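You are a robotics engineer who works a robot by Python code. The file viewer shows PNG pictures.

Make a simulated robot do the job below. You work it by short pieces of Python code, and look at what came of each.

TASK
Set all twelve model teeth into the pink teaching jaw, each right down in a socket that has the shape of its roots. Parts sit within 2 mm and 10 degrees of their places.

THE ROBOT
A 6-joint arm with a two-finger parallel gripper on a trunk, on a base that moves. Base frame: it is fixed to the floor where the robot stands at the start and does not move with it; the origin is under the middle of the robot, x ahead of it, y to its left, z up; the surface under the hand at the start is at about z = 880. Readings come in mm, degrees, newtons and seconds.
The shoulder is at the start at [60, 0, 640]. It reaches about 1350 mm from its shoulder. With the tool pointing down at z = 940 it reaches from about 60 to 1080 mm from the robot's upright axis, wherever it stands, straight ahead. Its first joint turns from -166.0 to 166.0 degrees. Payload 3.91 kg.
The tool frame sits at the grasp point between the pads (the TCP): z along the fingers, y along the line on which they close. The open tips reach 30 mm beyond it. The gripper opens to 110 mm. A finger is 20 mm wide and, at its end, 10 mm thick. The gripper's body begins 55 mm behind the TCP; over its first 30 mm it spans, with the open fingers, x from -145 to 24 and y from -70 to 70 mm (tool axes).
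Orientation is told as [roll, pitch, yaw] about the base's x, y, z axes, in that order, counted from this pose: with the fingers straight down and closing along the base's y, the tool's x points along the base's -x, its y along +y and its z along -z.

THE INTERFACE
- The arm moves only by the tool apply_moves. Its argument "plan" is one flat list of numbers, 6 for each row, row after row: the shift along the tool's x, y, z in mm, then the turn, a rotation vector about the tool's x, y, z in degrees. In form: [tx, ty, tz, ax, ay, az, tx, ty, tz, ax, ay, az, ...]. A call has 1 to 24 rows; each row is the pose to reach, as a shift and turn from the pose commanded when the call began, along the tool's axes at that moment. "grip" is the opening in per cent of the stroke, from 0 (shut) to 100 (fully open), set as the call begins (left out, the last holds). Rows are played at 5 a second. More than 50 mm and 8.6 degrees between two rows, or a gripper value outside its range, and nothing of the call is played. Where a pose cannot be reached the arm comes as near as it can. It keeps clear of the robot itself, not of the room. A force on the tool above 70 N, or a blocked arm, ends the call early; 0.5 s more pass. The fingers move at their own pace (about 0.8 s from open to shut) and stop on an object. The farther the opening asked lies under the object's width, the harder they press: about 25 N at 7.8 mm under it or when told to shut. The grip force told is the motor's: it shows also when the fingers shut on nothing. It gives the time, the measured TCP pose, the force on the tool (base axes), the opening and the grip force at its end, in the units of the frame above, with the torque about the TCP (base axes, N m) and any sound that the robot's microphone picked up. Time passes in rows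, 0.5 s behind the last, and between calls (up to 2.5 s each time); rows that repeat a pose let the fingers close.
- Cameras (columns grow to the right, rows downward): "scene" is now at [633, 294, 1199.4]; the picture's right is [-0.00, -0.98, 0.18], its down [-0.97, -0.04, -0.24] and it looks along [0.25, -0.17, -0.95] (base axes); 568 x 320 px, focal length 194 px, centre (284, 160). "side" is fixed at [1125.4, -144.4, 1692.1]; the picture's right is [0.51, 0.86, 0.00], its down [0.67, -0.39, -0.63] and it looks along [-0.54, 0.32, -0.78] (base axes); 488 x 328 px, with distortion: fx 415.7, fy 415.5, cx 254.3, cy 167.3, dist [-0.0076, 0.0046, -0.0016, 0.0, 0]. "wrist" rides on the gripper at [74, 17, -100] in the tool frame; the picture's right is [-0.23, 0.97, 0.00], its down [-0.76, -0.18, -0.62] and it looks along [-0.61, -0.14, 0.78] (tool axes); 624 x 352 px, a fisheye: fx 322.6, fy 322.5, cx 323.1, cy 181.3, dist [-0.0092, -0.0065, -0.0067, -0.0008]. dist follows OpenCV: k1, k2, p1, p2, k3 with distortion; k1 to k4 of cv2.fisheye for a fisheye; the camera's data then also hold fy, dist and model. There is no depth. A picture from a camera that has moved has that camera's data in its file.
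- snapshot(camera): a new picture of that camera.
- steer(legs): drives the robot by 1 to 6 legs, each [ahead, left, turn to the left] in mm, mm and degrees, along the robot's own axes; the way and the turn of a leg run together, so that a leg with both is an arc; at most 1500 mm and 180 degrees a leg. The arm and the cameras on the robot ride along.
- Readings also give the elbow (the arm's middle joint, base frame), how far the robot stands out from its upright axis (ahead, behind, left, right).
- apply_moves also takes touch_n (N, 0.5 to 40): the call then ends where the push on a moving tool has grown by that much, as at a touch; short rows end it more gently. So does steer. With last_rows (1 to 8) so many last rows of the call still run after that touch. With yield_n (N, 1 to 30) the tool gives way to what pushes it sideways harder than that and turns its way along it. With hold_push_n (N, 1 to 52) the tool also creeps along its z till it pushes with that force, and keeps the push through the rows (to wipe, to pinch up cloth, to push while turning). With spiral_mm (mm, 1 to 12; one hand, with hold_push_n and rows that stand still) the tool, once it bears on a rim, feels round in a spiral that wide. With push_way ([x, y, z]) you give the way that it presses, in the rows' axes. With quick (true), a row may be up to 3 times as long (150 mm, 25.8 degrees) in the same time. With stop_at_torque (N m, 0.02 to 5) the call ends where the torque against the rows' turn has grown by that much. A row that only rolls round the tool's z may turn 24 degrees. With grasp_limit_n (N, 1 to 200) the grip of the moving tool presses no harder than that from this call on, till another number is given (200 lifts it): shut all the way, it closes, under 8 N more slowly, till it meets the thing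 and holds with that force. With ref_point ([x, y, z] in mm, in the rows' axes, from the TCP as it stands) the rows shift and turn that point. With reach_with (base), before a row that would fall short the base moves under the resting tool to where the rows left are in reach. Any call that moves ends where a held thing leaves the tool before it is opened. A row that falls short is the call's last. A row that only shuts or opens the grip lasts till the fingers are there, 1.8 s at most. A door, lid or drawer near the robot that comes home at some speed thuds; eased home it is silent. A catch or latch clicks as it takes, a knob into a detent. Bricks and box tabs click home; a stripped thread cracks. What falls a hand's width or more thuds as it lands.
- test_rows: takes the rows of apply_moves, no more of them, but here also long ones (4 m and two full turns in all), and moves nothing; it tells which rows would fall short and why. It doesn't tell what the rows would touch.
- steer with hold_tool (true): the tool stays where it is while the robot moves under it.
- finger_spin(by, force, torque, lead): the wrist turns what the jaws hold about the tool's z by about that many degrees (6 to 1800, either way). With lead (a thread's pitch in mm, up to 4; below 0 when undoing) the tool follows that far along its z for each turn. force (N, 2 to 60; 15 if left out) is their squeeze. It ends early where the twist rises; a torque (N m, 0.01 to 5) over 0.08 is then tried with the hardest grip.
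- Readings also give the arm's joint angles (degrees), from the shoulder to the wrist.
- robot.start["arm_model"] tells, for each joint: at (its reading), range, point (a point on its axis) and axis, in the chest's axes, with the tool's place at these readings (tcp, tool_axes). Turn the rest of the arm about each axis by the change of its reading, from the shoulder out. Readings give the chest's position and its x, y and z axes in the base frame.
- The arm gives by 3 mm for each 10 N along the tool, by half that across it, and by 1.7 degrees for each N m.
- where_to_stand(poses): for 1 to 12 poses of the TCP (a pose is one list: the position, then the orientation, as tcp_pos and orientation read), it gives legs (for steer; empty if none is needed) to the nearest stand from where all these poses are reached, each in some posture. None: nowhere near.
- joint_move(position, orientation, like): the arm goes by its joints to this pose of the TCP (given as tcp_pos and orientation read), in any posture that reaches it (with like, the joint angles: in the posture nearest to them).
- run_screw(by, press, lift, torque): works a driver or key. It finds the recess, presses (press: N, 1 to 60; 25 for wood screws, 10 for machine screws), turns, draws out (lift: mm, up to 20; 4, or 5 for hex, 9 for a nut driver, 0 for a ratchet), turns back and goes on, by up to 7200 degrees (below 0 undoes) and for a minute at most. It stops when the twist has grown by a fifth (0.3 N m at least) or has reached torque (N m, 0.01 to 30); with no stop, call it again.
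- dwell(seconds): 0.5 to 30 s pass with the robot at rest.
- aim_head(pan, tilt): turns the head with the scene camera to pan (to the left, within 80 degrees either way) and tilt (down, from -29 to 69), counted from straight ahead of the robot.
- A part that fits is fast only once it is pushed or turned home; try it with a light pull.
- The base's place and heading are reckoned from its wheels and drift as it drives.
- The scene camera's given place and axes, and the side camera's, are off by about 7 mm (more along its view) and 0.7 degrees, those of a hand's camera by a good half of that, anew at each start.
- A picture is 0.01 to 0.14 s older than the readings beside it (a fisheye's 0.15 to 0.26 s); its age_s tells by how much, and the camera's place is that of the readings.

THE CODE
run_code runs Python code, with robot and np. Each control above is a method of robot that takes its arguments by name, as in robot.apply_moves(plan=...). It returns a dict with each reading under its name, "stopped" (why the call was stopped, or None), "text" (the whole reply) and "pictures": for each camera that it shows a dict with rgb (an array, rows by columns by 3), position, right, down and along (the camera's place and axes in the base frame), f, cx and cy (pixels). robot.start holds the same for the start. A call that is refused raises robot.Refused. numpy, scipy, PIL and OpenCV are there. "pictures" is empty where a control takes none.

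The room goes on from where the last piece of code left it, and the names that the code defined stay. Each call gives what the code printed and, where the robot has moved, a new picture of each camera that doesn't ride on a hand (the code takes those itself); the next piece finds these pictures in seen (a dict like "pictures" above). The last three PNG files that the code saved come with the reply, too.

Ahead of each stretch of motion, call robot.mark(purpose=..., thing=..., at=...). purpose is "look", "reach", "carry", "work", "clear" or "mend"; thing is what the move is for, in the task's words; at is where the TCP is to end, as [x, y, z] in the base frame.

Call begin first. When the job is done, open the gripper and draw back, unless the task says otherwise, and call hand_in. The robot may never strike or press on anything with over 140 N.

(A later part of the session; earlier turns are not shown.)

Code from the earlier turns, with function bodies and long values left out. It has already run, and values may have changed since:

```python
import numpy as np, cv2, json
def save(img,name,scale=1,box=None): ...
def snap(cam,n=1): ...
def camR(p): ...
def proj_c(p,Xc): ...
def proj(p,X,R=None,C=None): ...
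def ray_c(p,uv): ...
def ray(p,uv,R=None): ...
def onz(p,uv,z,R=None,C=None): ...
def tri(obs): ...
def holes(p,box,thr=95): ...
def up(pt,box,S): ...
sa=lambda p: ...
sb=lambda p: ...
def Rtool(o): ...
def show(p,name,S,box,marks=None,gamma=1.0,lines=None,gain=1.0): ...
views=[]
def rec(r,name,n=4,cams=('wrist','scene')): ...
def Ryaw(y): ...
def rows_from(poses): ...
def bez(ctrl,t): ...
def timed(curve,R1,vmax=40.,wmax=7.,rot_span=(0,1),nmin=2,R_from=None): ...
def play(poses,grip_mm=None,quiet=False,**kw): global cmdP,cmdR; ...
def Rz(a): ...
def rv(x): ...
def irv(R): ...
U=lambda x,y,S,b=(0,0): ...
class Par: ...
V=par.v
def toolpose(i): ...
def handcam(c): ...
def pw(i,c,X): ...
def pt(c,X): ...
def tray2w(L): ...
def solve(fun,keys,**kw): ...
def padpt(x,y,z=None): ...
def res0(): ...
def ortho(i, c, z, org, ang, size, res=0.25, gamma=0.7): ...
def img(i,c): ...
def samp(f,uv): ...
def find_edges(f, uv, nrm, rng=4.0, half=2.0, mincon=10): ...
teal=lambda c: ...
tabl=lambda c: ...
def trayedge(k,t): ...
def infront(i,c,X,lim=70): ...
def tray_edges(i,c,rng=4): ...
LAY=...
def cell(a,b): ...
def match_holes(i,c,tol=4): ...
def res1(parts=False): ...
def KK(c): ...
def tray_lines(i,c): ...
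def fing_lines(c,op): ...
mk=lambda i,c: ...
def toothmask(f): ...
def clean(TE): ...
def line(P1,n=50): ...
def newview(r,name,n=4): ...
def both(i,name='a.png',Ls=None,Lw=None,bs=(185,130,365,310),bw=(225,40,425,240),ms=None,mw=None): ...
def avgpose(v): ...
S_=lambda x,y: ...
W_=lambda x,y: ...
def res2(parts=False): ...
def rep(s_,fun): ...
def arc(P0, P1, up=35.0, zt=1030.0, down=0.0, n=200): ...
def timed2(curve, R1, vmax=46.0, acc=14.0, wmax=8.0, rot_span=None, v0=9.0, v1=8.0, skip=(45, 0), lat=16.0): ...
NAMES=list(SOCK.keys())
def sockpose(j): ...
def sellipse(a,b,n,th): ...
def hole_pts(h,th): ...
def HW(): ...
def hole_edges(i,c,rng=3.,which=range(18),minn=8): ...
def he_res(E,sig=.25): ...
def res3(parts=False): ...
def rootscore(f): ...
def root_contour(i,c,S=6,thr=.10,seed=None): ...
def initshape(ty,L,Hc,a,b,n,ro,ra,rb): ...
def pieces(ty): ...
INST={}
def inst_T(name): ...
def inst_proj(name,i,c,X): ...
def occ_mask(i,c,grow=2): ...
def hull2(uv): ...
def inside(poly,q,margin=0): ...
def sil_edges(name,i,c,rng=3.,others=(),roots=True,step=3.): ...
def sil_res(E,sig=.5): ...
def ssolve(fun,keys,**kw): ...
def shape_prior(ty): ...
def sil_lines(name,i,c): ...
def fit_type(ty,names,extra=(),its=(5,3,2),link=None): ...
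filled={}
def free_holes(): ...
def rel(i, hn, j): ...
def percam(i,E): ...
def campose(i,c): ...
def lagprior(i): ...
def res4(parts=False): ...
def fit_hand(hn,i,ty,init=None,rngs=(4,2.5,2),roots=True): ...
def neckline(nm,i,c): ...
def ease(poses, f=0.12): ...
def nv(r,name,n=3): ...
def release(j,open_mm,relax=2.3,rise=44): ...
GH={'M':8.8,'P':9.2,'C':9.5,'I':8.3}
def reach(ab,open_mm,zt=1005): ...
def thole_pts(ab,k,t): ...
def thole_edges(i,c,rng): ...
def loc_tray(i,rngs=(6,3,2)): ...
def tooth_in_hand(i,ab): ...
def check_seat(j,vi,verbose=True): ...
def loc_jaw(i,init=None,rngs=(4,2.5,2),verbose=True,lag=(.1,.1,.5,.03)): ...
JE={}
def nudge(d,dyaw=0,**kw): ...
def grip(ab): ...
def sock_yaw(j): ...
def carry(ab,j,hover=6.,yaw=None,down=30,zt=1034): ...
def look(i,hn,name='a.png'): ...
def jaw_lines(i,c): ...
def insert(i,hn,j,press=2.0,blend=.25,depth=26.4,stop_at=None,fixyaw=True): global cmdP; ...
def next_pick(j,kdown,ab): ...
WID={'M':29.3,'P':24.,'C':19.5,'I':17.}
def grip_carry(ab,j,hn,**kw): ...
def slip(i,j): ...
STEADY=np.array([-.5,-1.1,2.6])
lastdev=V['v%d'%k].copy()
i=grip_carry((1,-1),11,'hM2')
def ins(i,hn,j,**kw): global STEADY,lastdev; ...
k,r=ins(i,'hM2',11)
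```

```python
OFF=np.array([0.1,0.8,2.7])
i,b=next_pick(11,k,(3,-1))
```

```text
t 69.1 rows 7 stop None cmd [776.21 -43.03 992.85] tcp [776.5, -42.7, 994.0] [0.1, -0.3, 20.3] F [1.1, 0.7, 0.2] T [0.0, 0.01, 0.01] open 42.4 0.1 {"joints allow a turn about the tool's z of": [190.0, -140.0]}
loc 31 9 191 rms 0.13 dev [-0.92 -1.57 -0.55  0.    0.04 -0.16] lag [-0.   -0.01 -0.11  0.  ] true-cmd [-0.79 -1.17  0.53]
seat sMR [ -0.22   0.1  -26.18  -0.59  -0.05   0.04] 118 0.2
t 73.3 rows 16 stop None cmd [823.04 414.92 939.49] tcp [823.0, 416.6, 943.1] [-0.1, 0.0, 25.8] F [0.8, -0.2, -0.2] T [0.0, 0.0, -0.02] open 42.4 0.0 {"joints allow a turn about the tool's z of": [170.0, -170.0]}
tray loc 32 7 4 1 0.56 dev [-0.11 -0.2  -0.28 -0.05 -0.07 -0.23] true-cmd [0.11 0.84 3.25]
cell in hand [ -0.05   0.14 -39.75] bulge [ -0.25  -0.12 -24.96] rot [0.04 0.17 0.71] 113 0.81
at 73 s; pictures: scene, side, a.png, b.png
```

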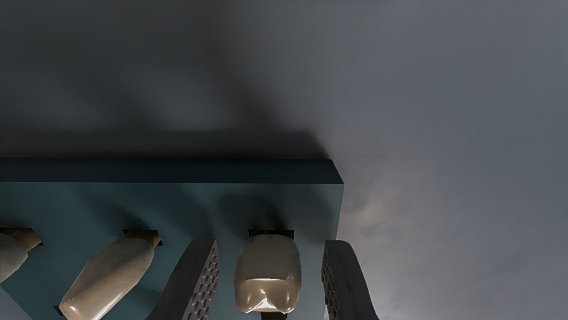

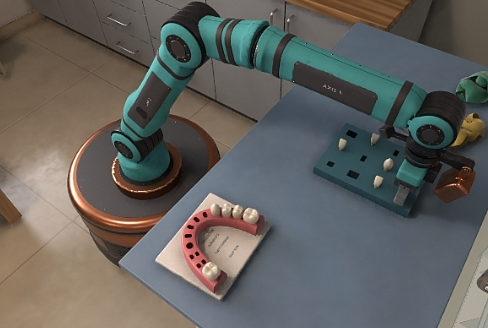

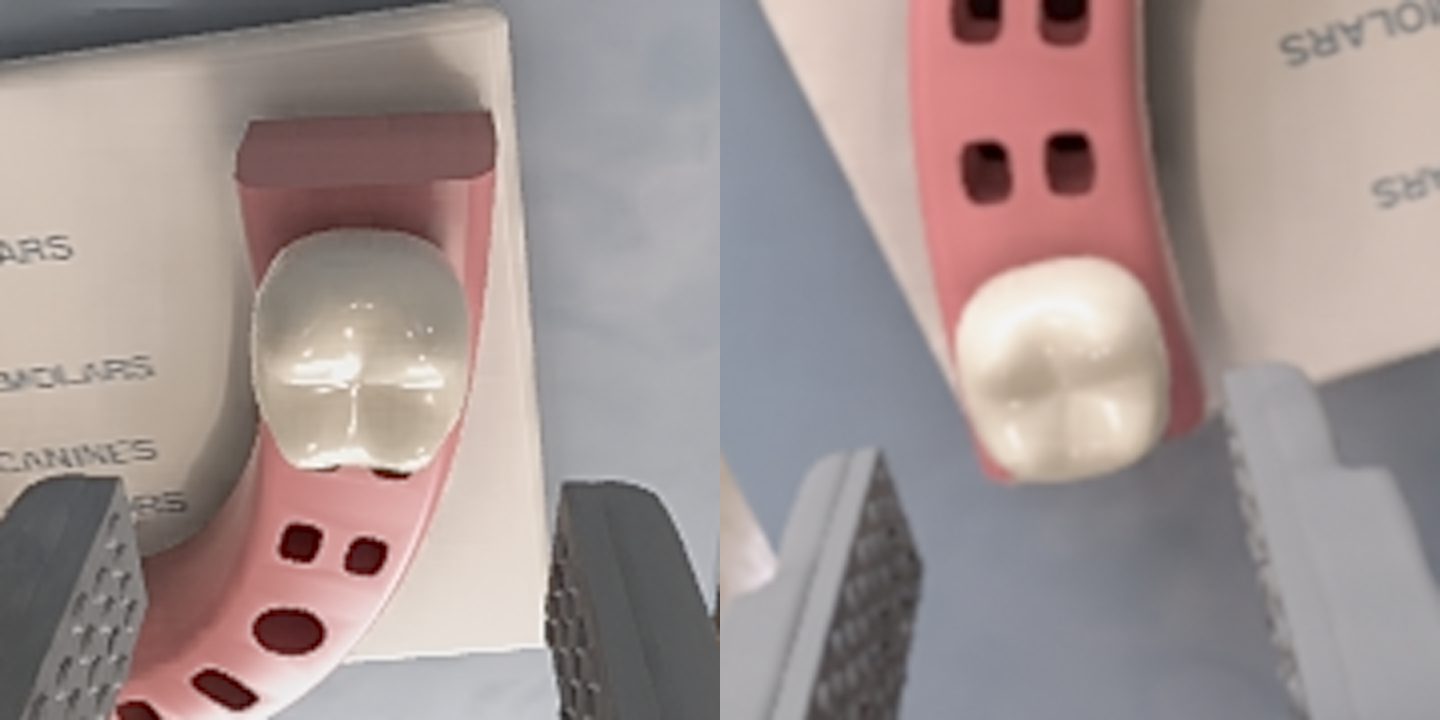

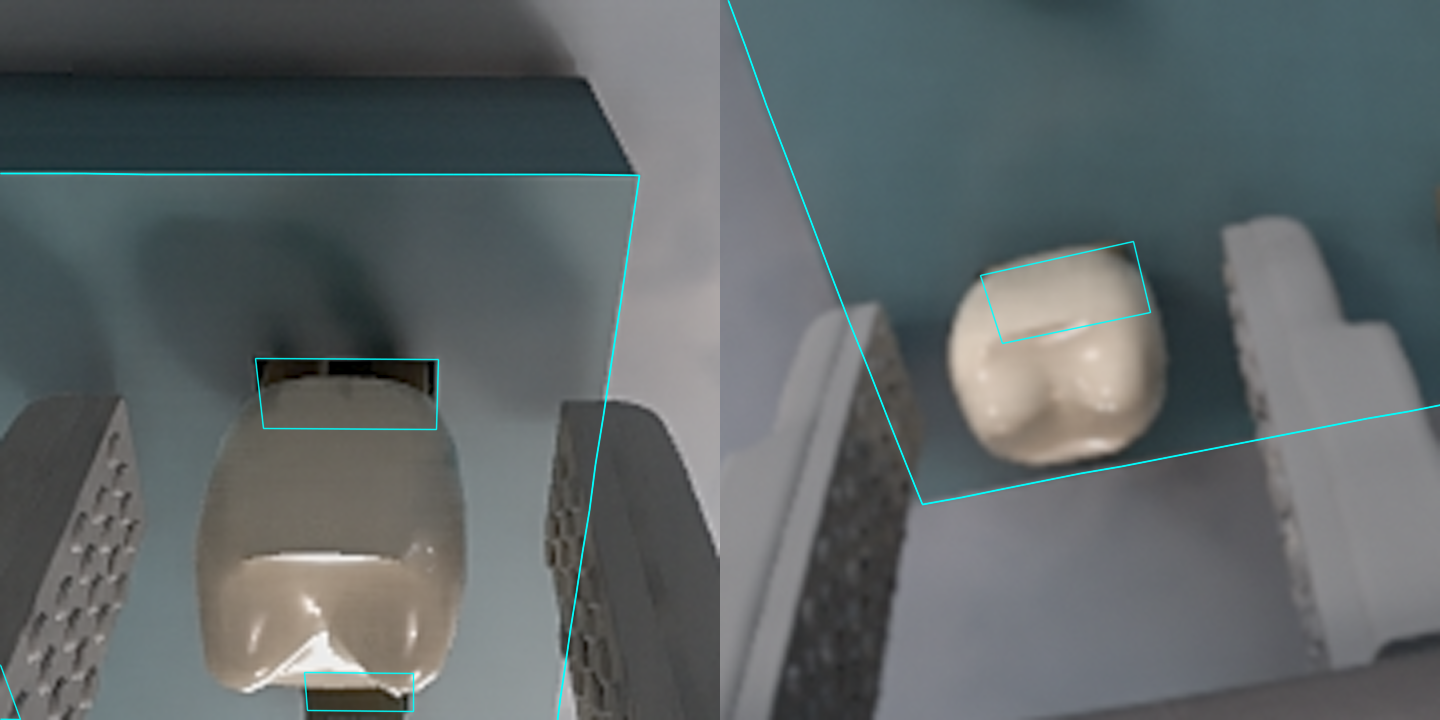

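```python
OFFJ=np.array([-.6,-1.6,1.8])
i=grip_carry((3,-1),10,'hP3')
```

```text
t 73.9 rows 1 stop None cmd [823.04 414.92 939.49] tcp [823.4, 416.5, 943.3] [-0.1, 0.1, 25.8] F [-0.7, 1.1, 0.3] T [0.02, 0.03, 0.01] open 23.9 25.6 {'mean force': [-0.23, 0.36, -0.01], "joints allow a turn about the tool's z of": [170.0, -170.0]}
t 78.8 rows 19 stop None cmd [747.92 -51.38 984.27] tcp [748.2, -50.9, 986.4] [-0.1, -0.2, 12.6] F [0.7, -0.3, 0.4] T [-0.02, 0.02, 0.0] open 23.9 24.8 {"joints allow a turn about the tool's z of": [190.0, -150.0]}
loc 34 8 155 rms 0.15 dev [-0.53 -1.24  0.01  0.02  0.01 -0.06] lag [-0.02 -0.84  0.52  0.  ] true-cmd [-0.68 -0.61  1.76]
hand hP3 [  0.1   -0.26 -60.03  -0.43  -0.36   0.74] 130 0.24
rel (array([0.38, 0.61, 4.93]), array([ 0.16,  0.85, 30.85]), array([-0.54, -0.49,  0.74]), np.float64(12.489112616179723))
at 79 s; pictures: scene, side, a.png
```

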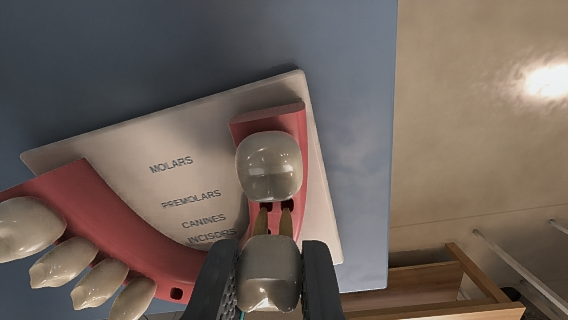

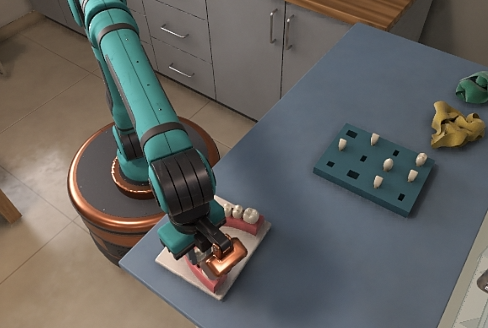

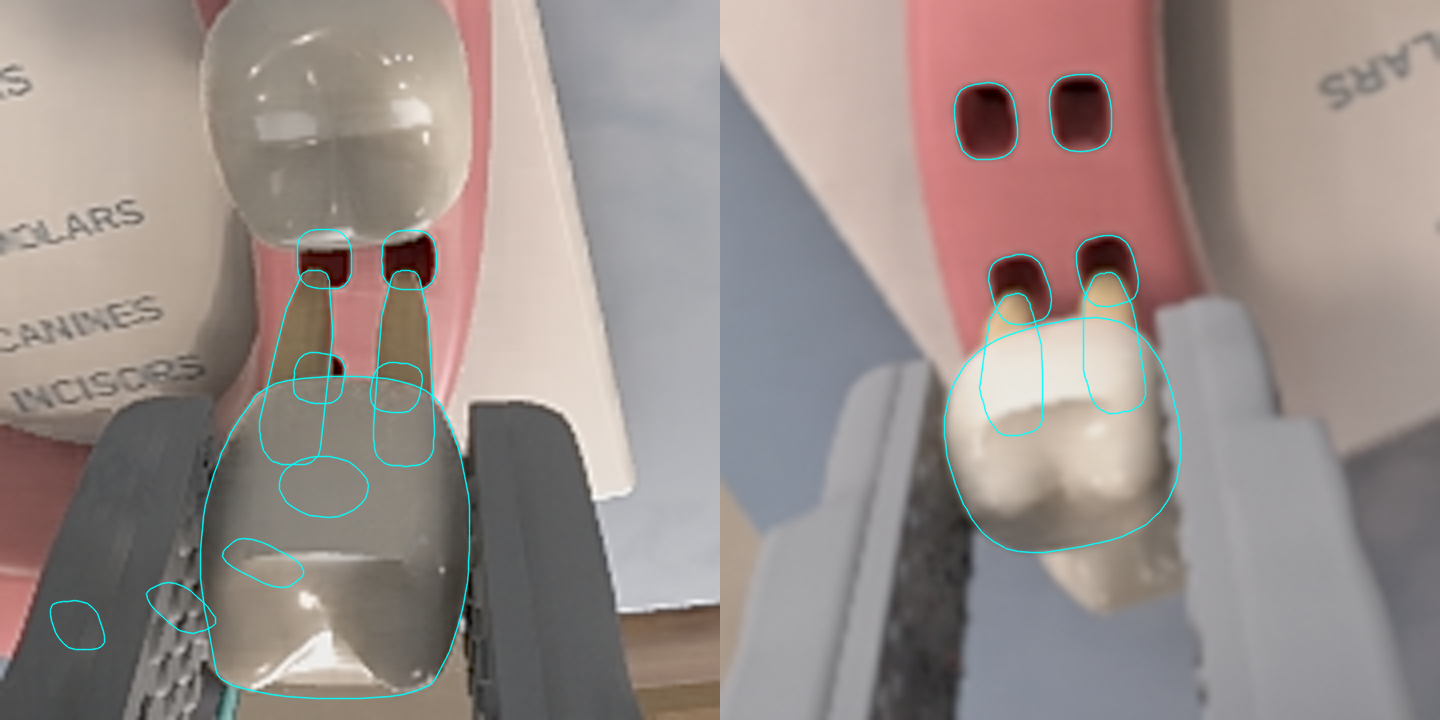

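```python
STEADY=np.array([-.45,-1.05,2.5])
def ins(i,hn,j,**kw):
    global lastdev
    k,r=insert(i,hn,j,blend=.25,**kw); lastdev=V['v%d'%i].copy()
    both(k,'a.png',bs=(185,140,365,320),bw=(235,30,415,210)); return k,r
k,r=ins(i,'hP3',10)
```

```text
t 81.0 rows 10 stop None cmd [747.68 -51.84 950.2 ] tcp [747.9, -51.4, 955.5] [0.0, -0.2, 11.5] F [0.5, -0.1, 6.9] T [0.05, 0.04, -0.04] open 23.9 25.3 {"joints allow a turn about the tool's z of": [180.0, -150.0]}
loc 35 3 81 rms 0.16 dev [-0.81 -1.19  0.48 -0.    0.02  0.04] lag [-0.   -0.    0.01  0.  ] true-cmd [-0.47 -1.07  5.65]
rel (array([  0.19,  -0.15, -25.25]), array([-0.05,  0.04,  0.67]), array([-0.4 , -0.53, -0.22])) slip [('scene', 0.83, [-0.25, 0.24]), ('wrist', 0.99, [0.09, 0.04])]
at 81 s; pictures: scene, side, a.png
```

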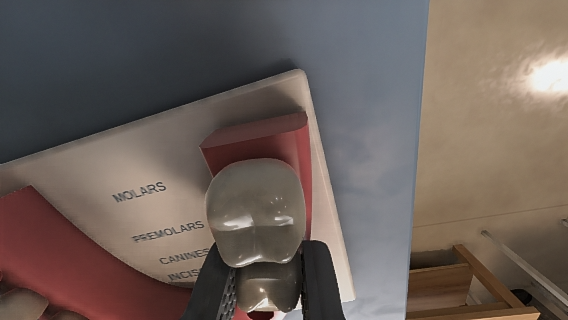

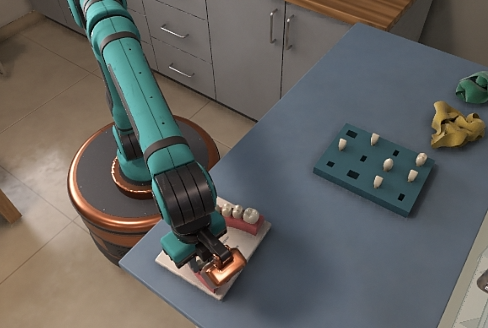

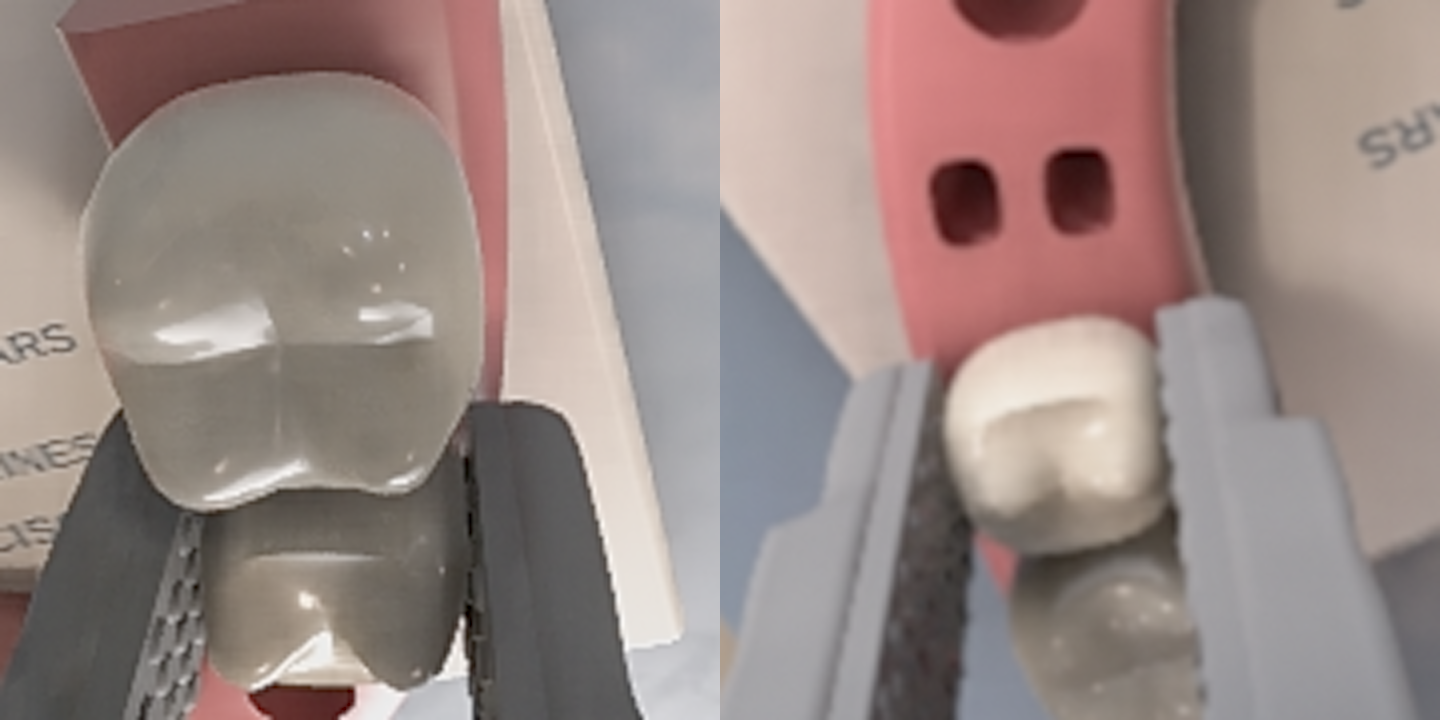

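```python
def placed_edges(i,rng,held=None):
    out=[]
    for j in filled:
        nm='s'+NAMES[j]
        if nm not in INST: continue
        oth=['s'+NAMES[k] for k in range(max(0,j-3),min(12,j+4)) if k!=j and 's'+NAMES[k] in INST]+([held] if held else [])
        for c in ('scene','wrist'):
            ok=[o for o in oth if INST[o][1]=='hand' or infront(i,c,inst_T(o)[1][None]+[[0,0,26],[0,0,55]],75).all()]
            out+=sil_edges(nm,i,c,rng,others=ok,roots=False)
    return out
def loc_jaw(i,init=None,rngs=(4,2.5,2),verbose=True,lag=(.2,.2,.5,.03),held=None):
    k='v%d'%i; l='l%d'%i; V[l]=np.zeros(4)
    if init is not None: V[k]=np.array(init,float)
    for rng in rngs:
        E=hole_edges(i,'scene',rng,free_holes(),6)+hole_edges(i,'wrist',rng,free_holes(),6); Pe=placed_edges(i,rng,held)
        solve(lambda:np.concatenate(([he_res(E)] if E else [])+([sil_res(Pe,1.3)] if Pe else [])+[V[k]/[4,4,3,.1,.1,.3],V[l]/lag]),[k,l],loss='soft_l1',f_scale=.6)
    if verbose: print('loc',i,'holes',len(E),he_res(E,.5).std().round(2) if E else None,'teeth',len(Pe),np.median(np.abs(sil_res(Pe,1))).round(2) if Pe else None,'dev',V[k],'lag',V[l],'true-cmd',toolpose(i)[1]-views[i]['cmdP'])
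    JE[i]=E
    return E
loc_jaw(k,held='hP3'); print(rel(k,'hP3',10))
loc_jaw(i,held='hP3'); print(rel(i,'hP3',10))
```

```text
loc 35 holes 3 0.19 teeth 5 0.31 dev [-0.55 -0.96 -0.32 -0.2  -0.01 -0.21] lag [-0.03 -0.28  0.11 -0.  ] true-cmd [-0.21 -0.84  4.85]
(array([  0.48,  -0.19, -26.05]), array([ 0.25,  0.08, -0.13]), array([-0.6 , -0.51, -0.46]), np.float64(12.489112616179723))
loc 34 holes 8 0.18 teeth 8 0.29 dev [-0.51 -1.18  0.19  0.01 -0.04 -0.09] lag [ 0.05 -0.93 -0.1  -0.01] true-cmd [-0.65 -0.55  1.94]
(array([0.47, 0.64, 5.11]), array([ 0.22,  0.9 , 31.03]), array([-0.56, -0.54,  0.71]), np.float64(12.489112616179723))
at 81 s; pictures: none, as the robot has not moved
```

```python
OFF=np.array([0.1,0.75,3.1])
i,b=next_pick(10,k,(3,1))
```

```text
t 82.9 rows 7 stop None cmd [747.68 -51.84 994.2 ] tcp [748.0, -51.7, 995.8] [0.1, -0.2, 11.5] F [0.0, -0.5, 0.8] T [-0.01, 0.01, -0.01] open 42.1 0.1 {"joints allow a turn about the tool's z of": [180.0, -150.0]}
loc 36 holes 6 0.17 teeth 8 0.27 dev [-0.7  -1.09 -0.32  0.01  0.   -0.08] lag [-0.24 -0.26 -1.19 -0.01] true-cmd [-0.55 -0.47  1.28]
seat sP2R [  0.08  -0.31 -26.23  -0.74   0.48  -2.6 ] 71 0.16
t 87.4 rows 19 stop None cmd [770.24 522.97 939.09] tcp [769.7, 524.8, 942.0] [-0.1, -0.5, 26.1] F [0.5, 0.6, -1.0] T [-0.03, 0.05, 0.01] open 42.1 0.0 {"joints allow a turn about the tool's z of": [160.0, -180.0]}
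tray loc 37 6 4 11 0.44 dev [ 0.51 -0.21  0.32  0.09  0.31  0.  ] true-cmd [0.16 1.52 3.2 ]
cell in hand [ -0.49  -0.74 -39.3 ] bulge [ -0.35  -0.96 -24.02] rot [-0.2   0.47 -0.71] 118 0.19
at 87 s; pictures: scene, side, a.png, b.png
```

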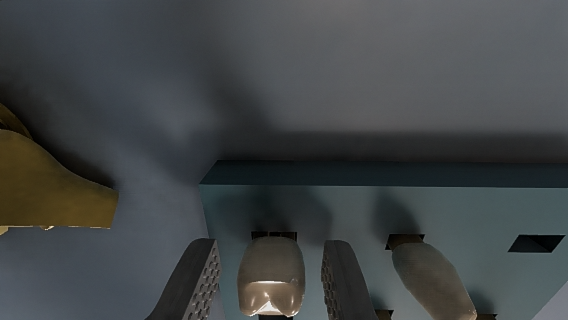

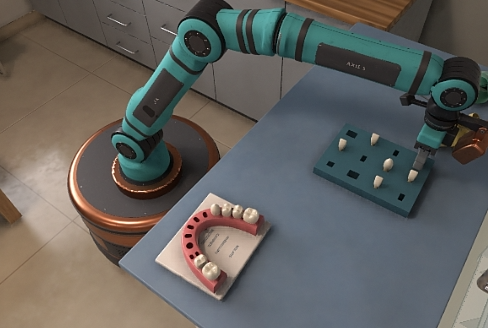

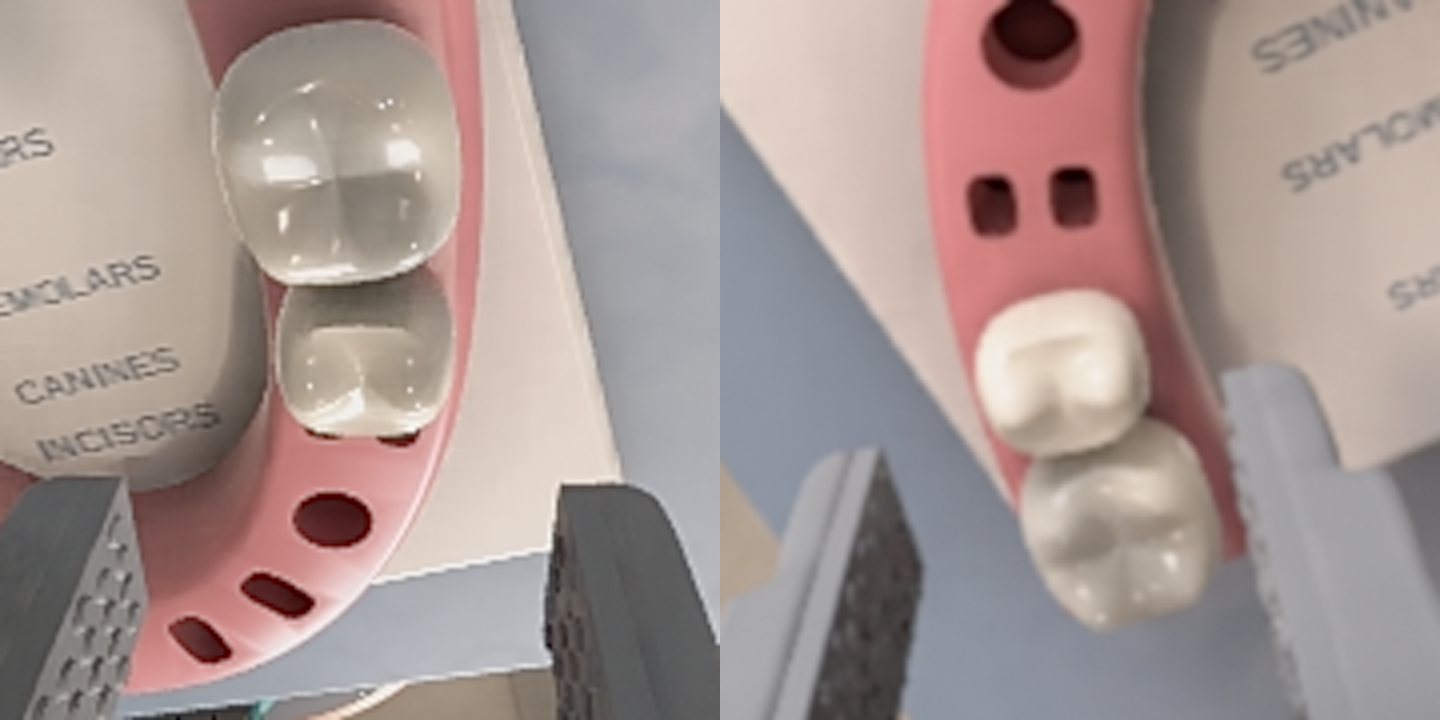

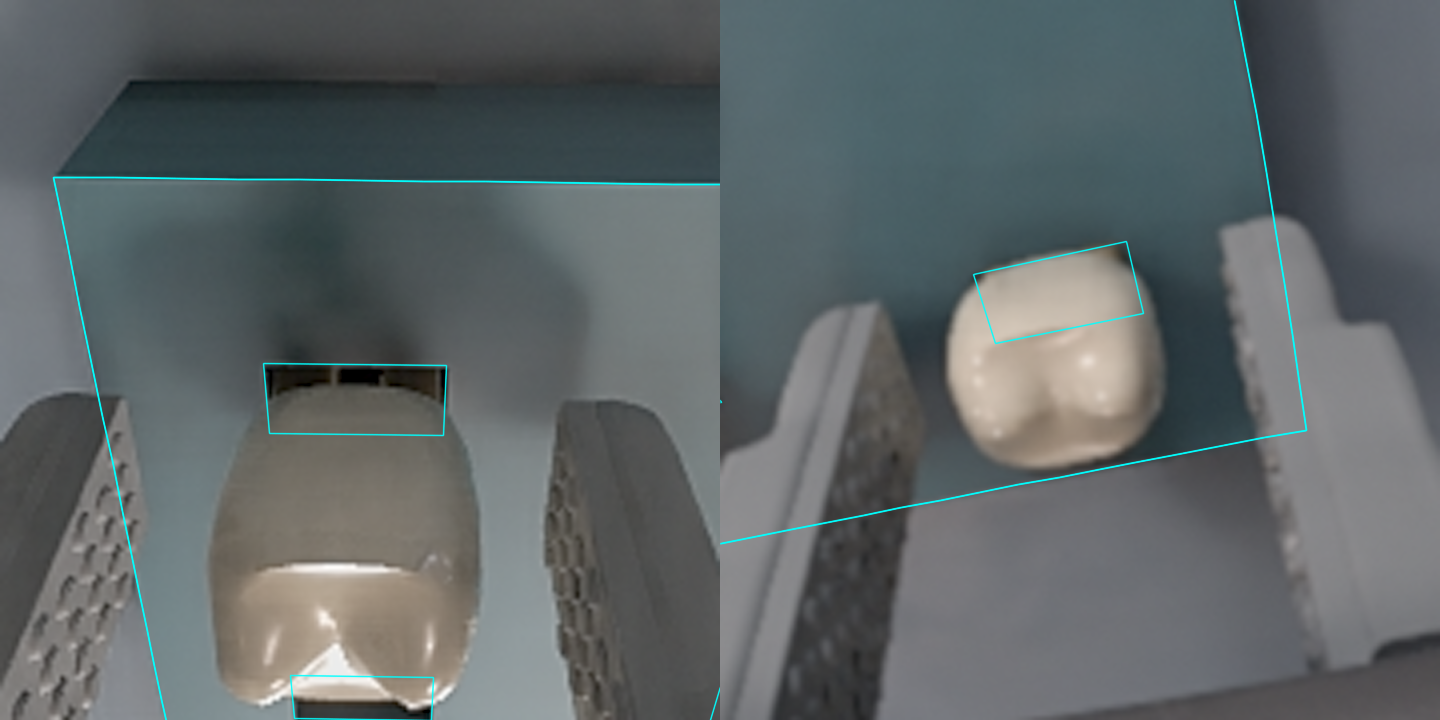

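```python
OFFJ=np.array([-.6,-1.2,1.9])
def grip_carry(ab,j,hn,**kw):
    g=grip(ab); ty=LAY[ab]
    if abs(views[g]['opening']-WID[ty])>2.2 or views[g]['r']['grip_force']<15:
        print('GRIP ODD'); both(g,'a.png',bs=(185,140,365,320)); return g
    i=carry(ab,j,**kw)
    fit_hand(hn,i,ty,[0,0,-50.3-GH[ty],0,0,0]); loc_jaw(i,lastdev,rngs=(6,3,2),held=hn); print('rel',rel(i,hn,j)); look(i,hn); return i
i=grip_carry((3,1),9,'hP4')
```

```text
t 88.0 rows 1 stop None cmd [770.24 522.97 939.09] tcp [770.1, 523.2, 941.7] [-0.1, -0.4, 26.0] F [-1.0, 1.4, 0.3] T [-0.02, 0.0, 0.02] open 24.2 24.5 {'mean force': [0.01, -0.19, -0.29], "joints allow a turn about the tool's z of": [160.0, -180.0]}
t 93.1 rows 21 stop None cmd [723.94 -55.38 984.17] tcp [723.2, -55.8, 986.5] [0.2, -0.2, 4.0] F [-0.4, -0.1, -0.5] T [-0.02, -0.02, -0.03] open 24.2 25.1 {"joints allow a turn about the tool's z of": [180.0, -160.0]}
hand hP4 [  0.24  -0.02 -59.1   -0.17  -0.16   0.29] 133 0.28
loc 39 holes 7 0.22 teeth 10 0.24 dev [ 0.04 -1.24 -0.46 -0.    0.07 -0.07] lag [-0.29 -0.22 -0.06 -0.  ] true-cmd [ 0.09 -1.51  1.69]
rel (array([ 1.  , -0.23,  5.7 ]), array([ 0.89, -0.22, 31.62]), array([-0.02, -0.26,  0.14]), np.float64(4.1578671705349635))
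at 93 s; pictures: scene, side, a.png
```

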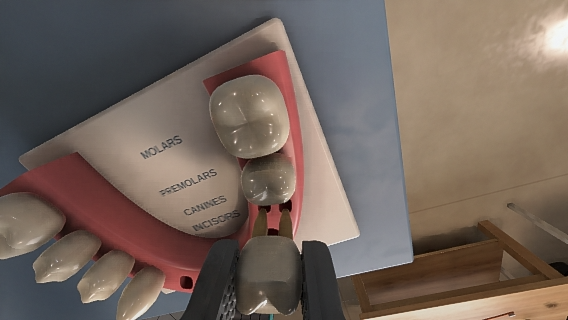

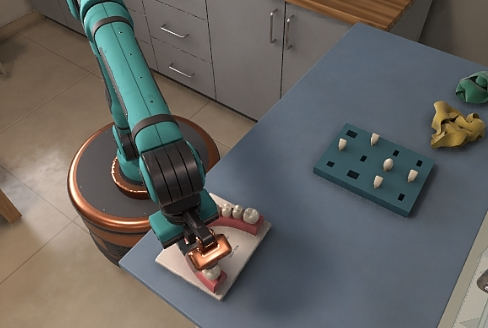

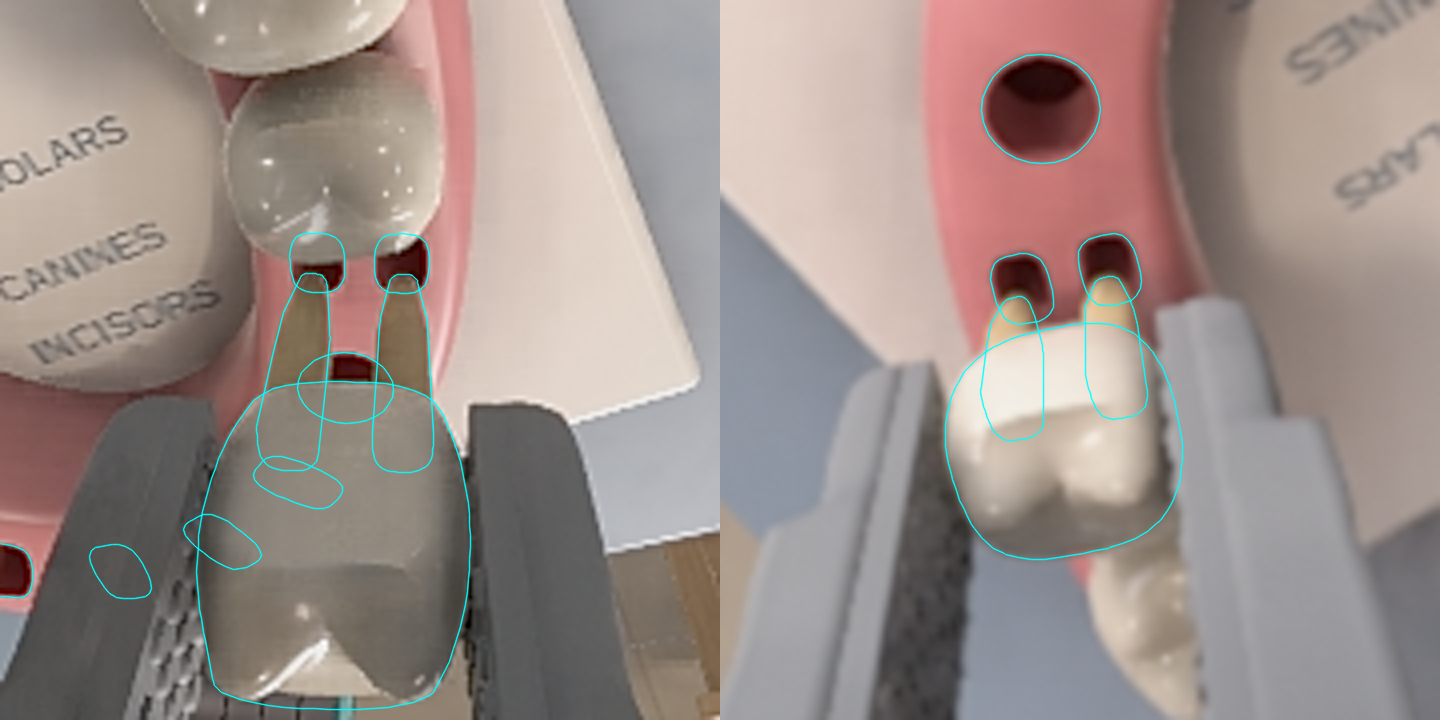

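```python
STEADY=np.array([-.3,-1.0,2.5])
k,r=ins(i,'hP4',9)
```

```text
t 95.3 rows 10 stop None cmd [723.29 -55.61 949.27] tcp [723.8, -53.6, 954.8] [0.0, -0.4, 4.1] F [1.8, -0.6, 7.9] T [-0.07, -0.05, -0.01] open 24.2 24.6 {"joints allow a turn about the tool's z of": [180.0, -160.0]}
loc 40 holes 2 0.21 teeth 9 0.36 dev [-0.39 -1.54 -0.07 -0.23 -0.05 -0.14] lag [-0.22 -0.31  0.04 -0.01] true-cmd [ 0.12 -0.25  4.88]
rel (array([  0.73,   0.45, -26.02]), array([ 0.49,  0.63, -0.09]), array([-0.4 , -0.52,  0.09])) slip [('scene', 0.91, [-0.07, 0.16]), ('wrist', 0.97, [0.04, 0.07])]
at 95 s; pictures: scene, side, a.png
```

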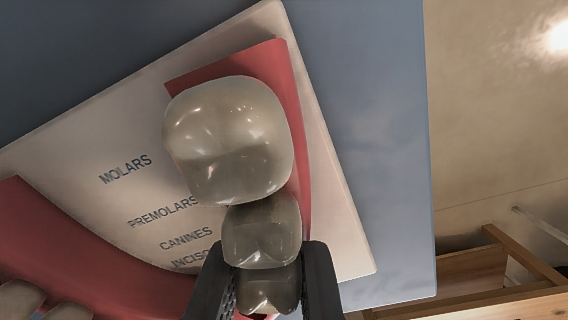

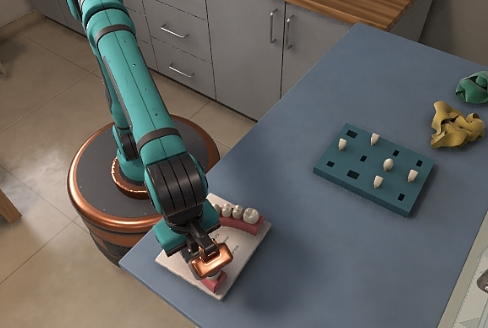

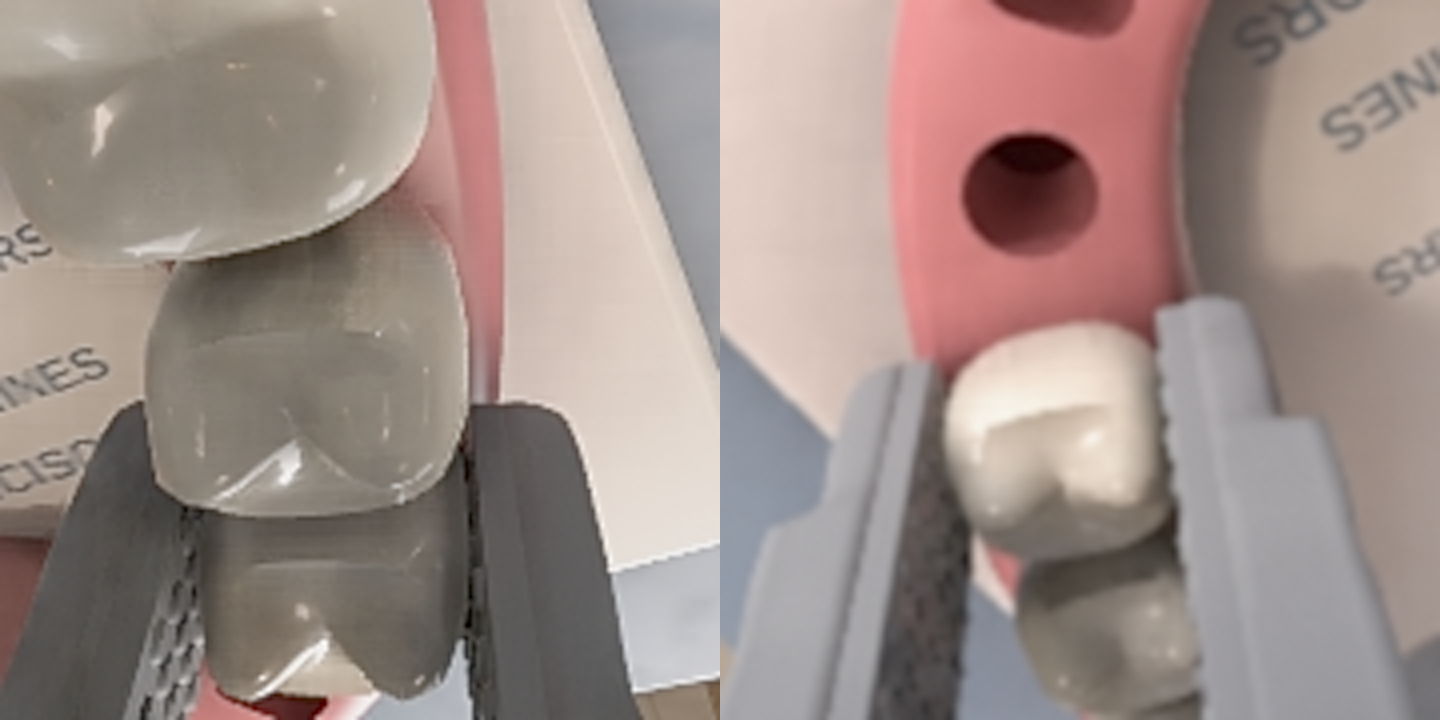

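```python
i,b=next_pick(9,k,(2,0))
```

```text
t 97.2 rows 7 stop None cmd [723.29 -55.61 993.27] tcp [724.2, -55.6, 995.7] [0.1, -0.4, 4.1] F [0.4, 0.0, 0.1] T [-0.02, -0.02, 0.01] open 38.1 0.1 {"joints allow a turn about the tool's z of": [180.0, -160.0]}
loc 41 holes 5 0.17 teeth 11 0.26 dev [-0.44 -1.18 -0.36 -0.01  0.04 -0.08] lag [-0.09 -0.2  -1.03 -0.01] true-cmd [-0.01 -0.75  1.62]
seat sP1R [  0.25  -0.08 -26.29  -1.22   0.31  -1.7 ] 72 0.3
t 101.4 rows 17 stop None cmd [742.64 442.58 939.39] tcp [742.5, 444.2, 942.5] [0.2, 0.0, 25.9] F [-0.2, 0.7, 0.4] T [-0.02, 0.03, -0.01] open 38.1 0.1 {"joints allow a turn about the tool's z of": [160.0, -180.0]}
tray loc 42 6 4 25 0.54 dev [ 0.57 -0.56 -0.09  0.07  0.17  0.06] true-cmd [0.57 0.72 2.53]
cell in hand [ -0.32   0.   -38.93] bulge [ -0.35  -0.2  -24.2 ] rot [-0.52 -0.    0.88] 93 0.29
at 101 s; pictures: scene, side, a.png, b.png
```

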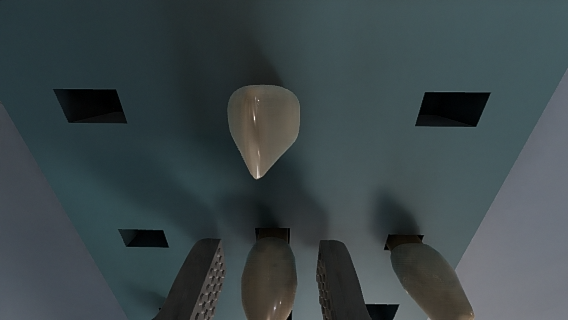

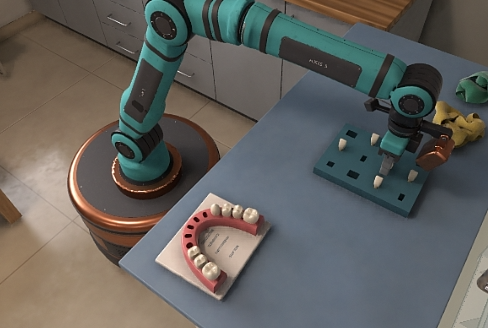

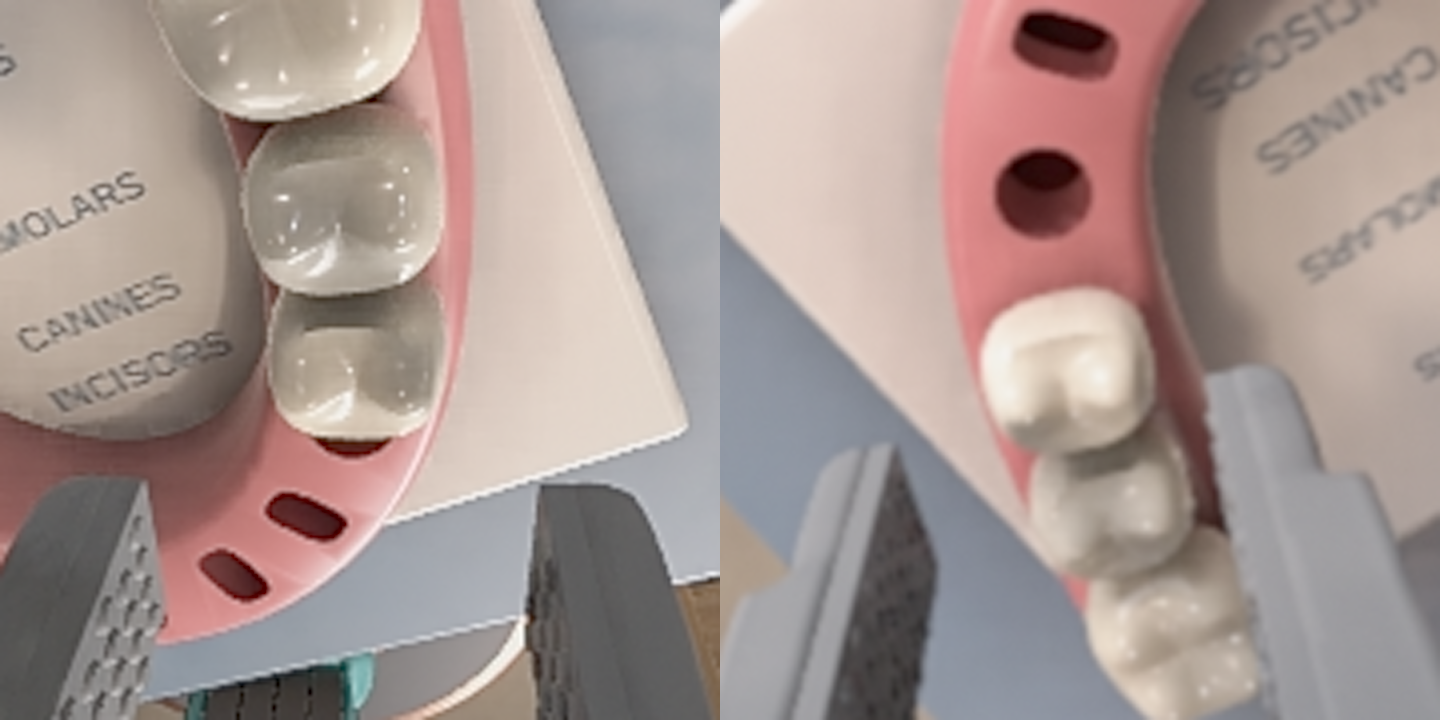

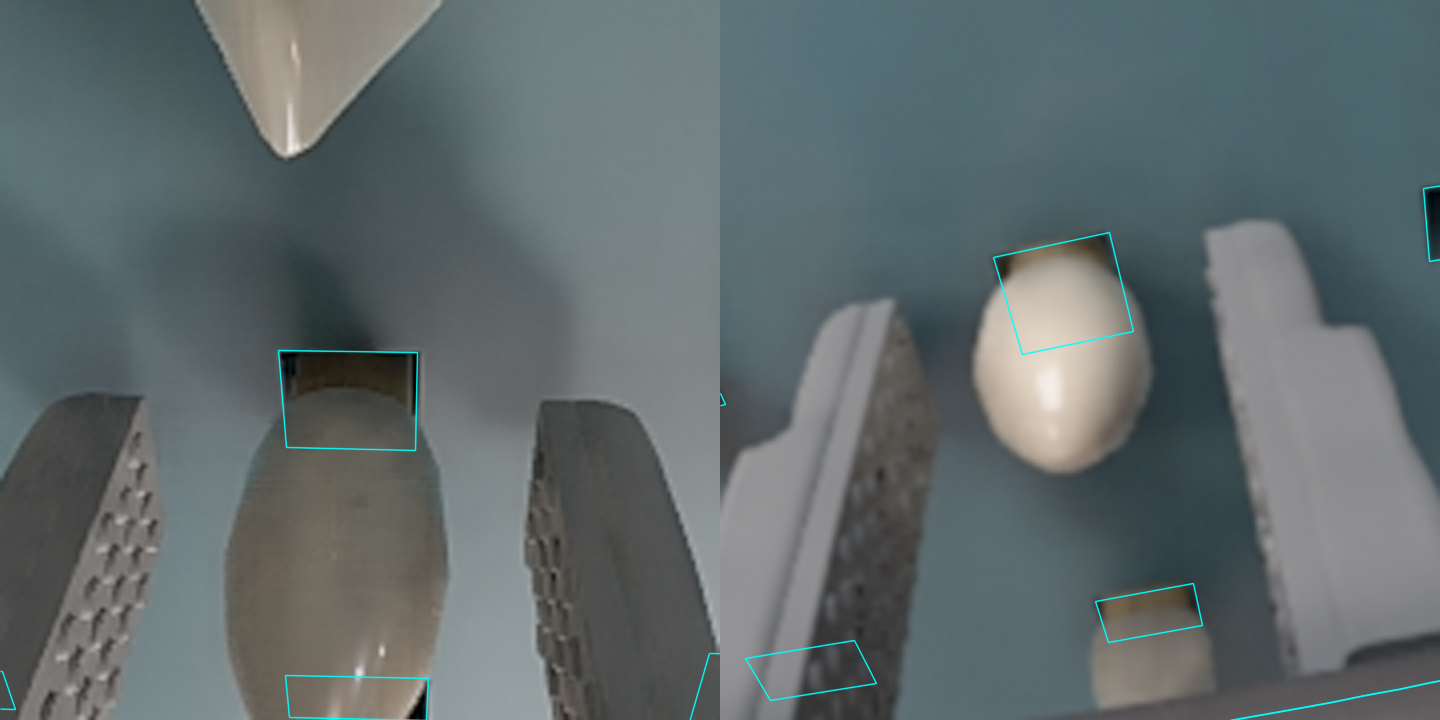

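```python
OFFJ=np.array([-.2,-1.2,1.9])
i=grip_carry((2,0),8,'hC2')
```

```text
t 102.0 rows 1 stop None cmd [742.64 442.58 939.39] tcp [741.0, 442.9, 942.4] [0.2, 0.0, 25.9] F [-0.7, 0.2, -0.4] T [-0.01, -0.03, 0.0] open 19.4 25.7 {'mean force': [-0.05, -0.19, 0.02], "joints allow a turn about the tool's z of": [160.0, -180.0]}
t 107.2 rows 20 stop None cmd [698.64 -54.57 984.17] tcp [699.7, -53.6, 986.6] [0.1, 0.1, -8.9] F [0.4, 0.0, 0.3] T [-0.01, 0.01, -0.02] open 19.4 24.6 {"joints allow a turn about the tool's z of": [160.0, -170.0]}
hand hC2 [  0.13   0.37 -59.12   0.67  -0.12   0.11] 89 0.35
loc 44 holes 5 0.25 teeth 11 0.25 dev [-0.21 -1.21 -0.9   0.02  0.09 -0.09] lag [-0.59 -1.09 -0.02 -0.  ] true-cmd [ 0.26 -0.36  1.03]
rel (array([0.23, 1.46, 5.01]), array([ 0.27,  1.07, 31.06]), array([ 0.85,  0.1 , -0.12]), np.float64(-8.786789031462977))
at 107 s; pictures: scene, side, a.png
```

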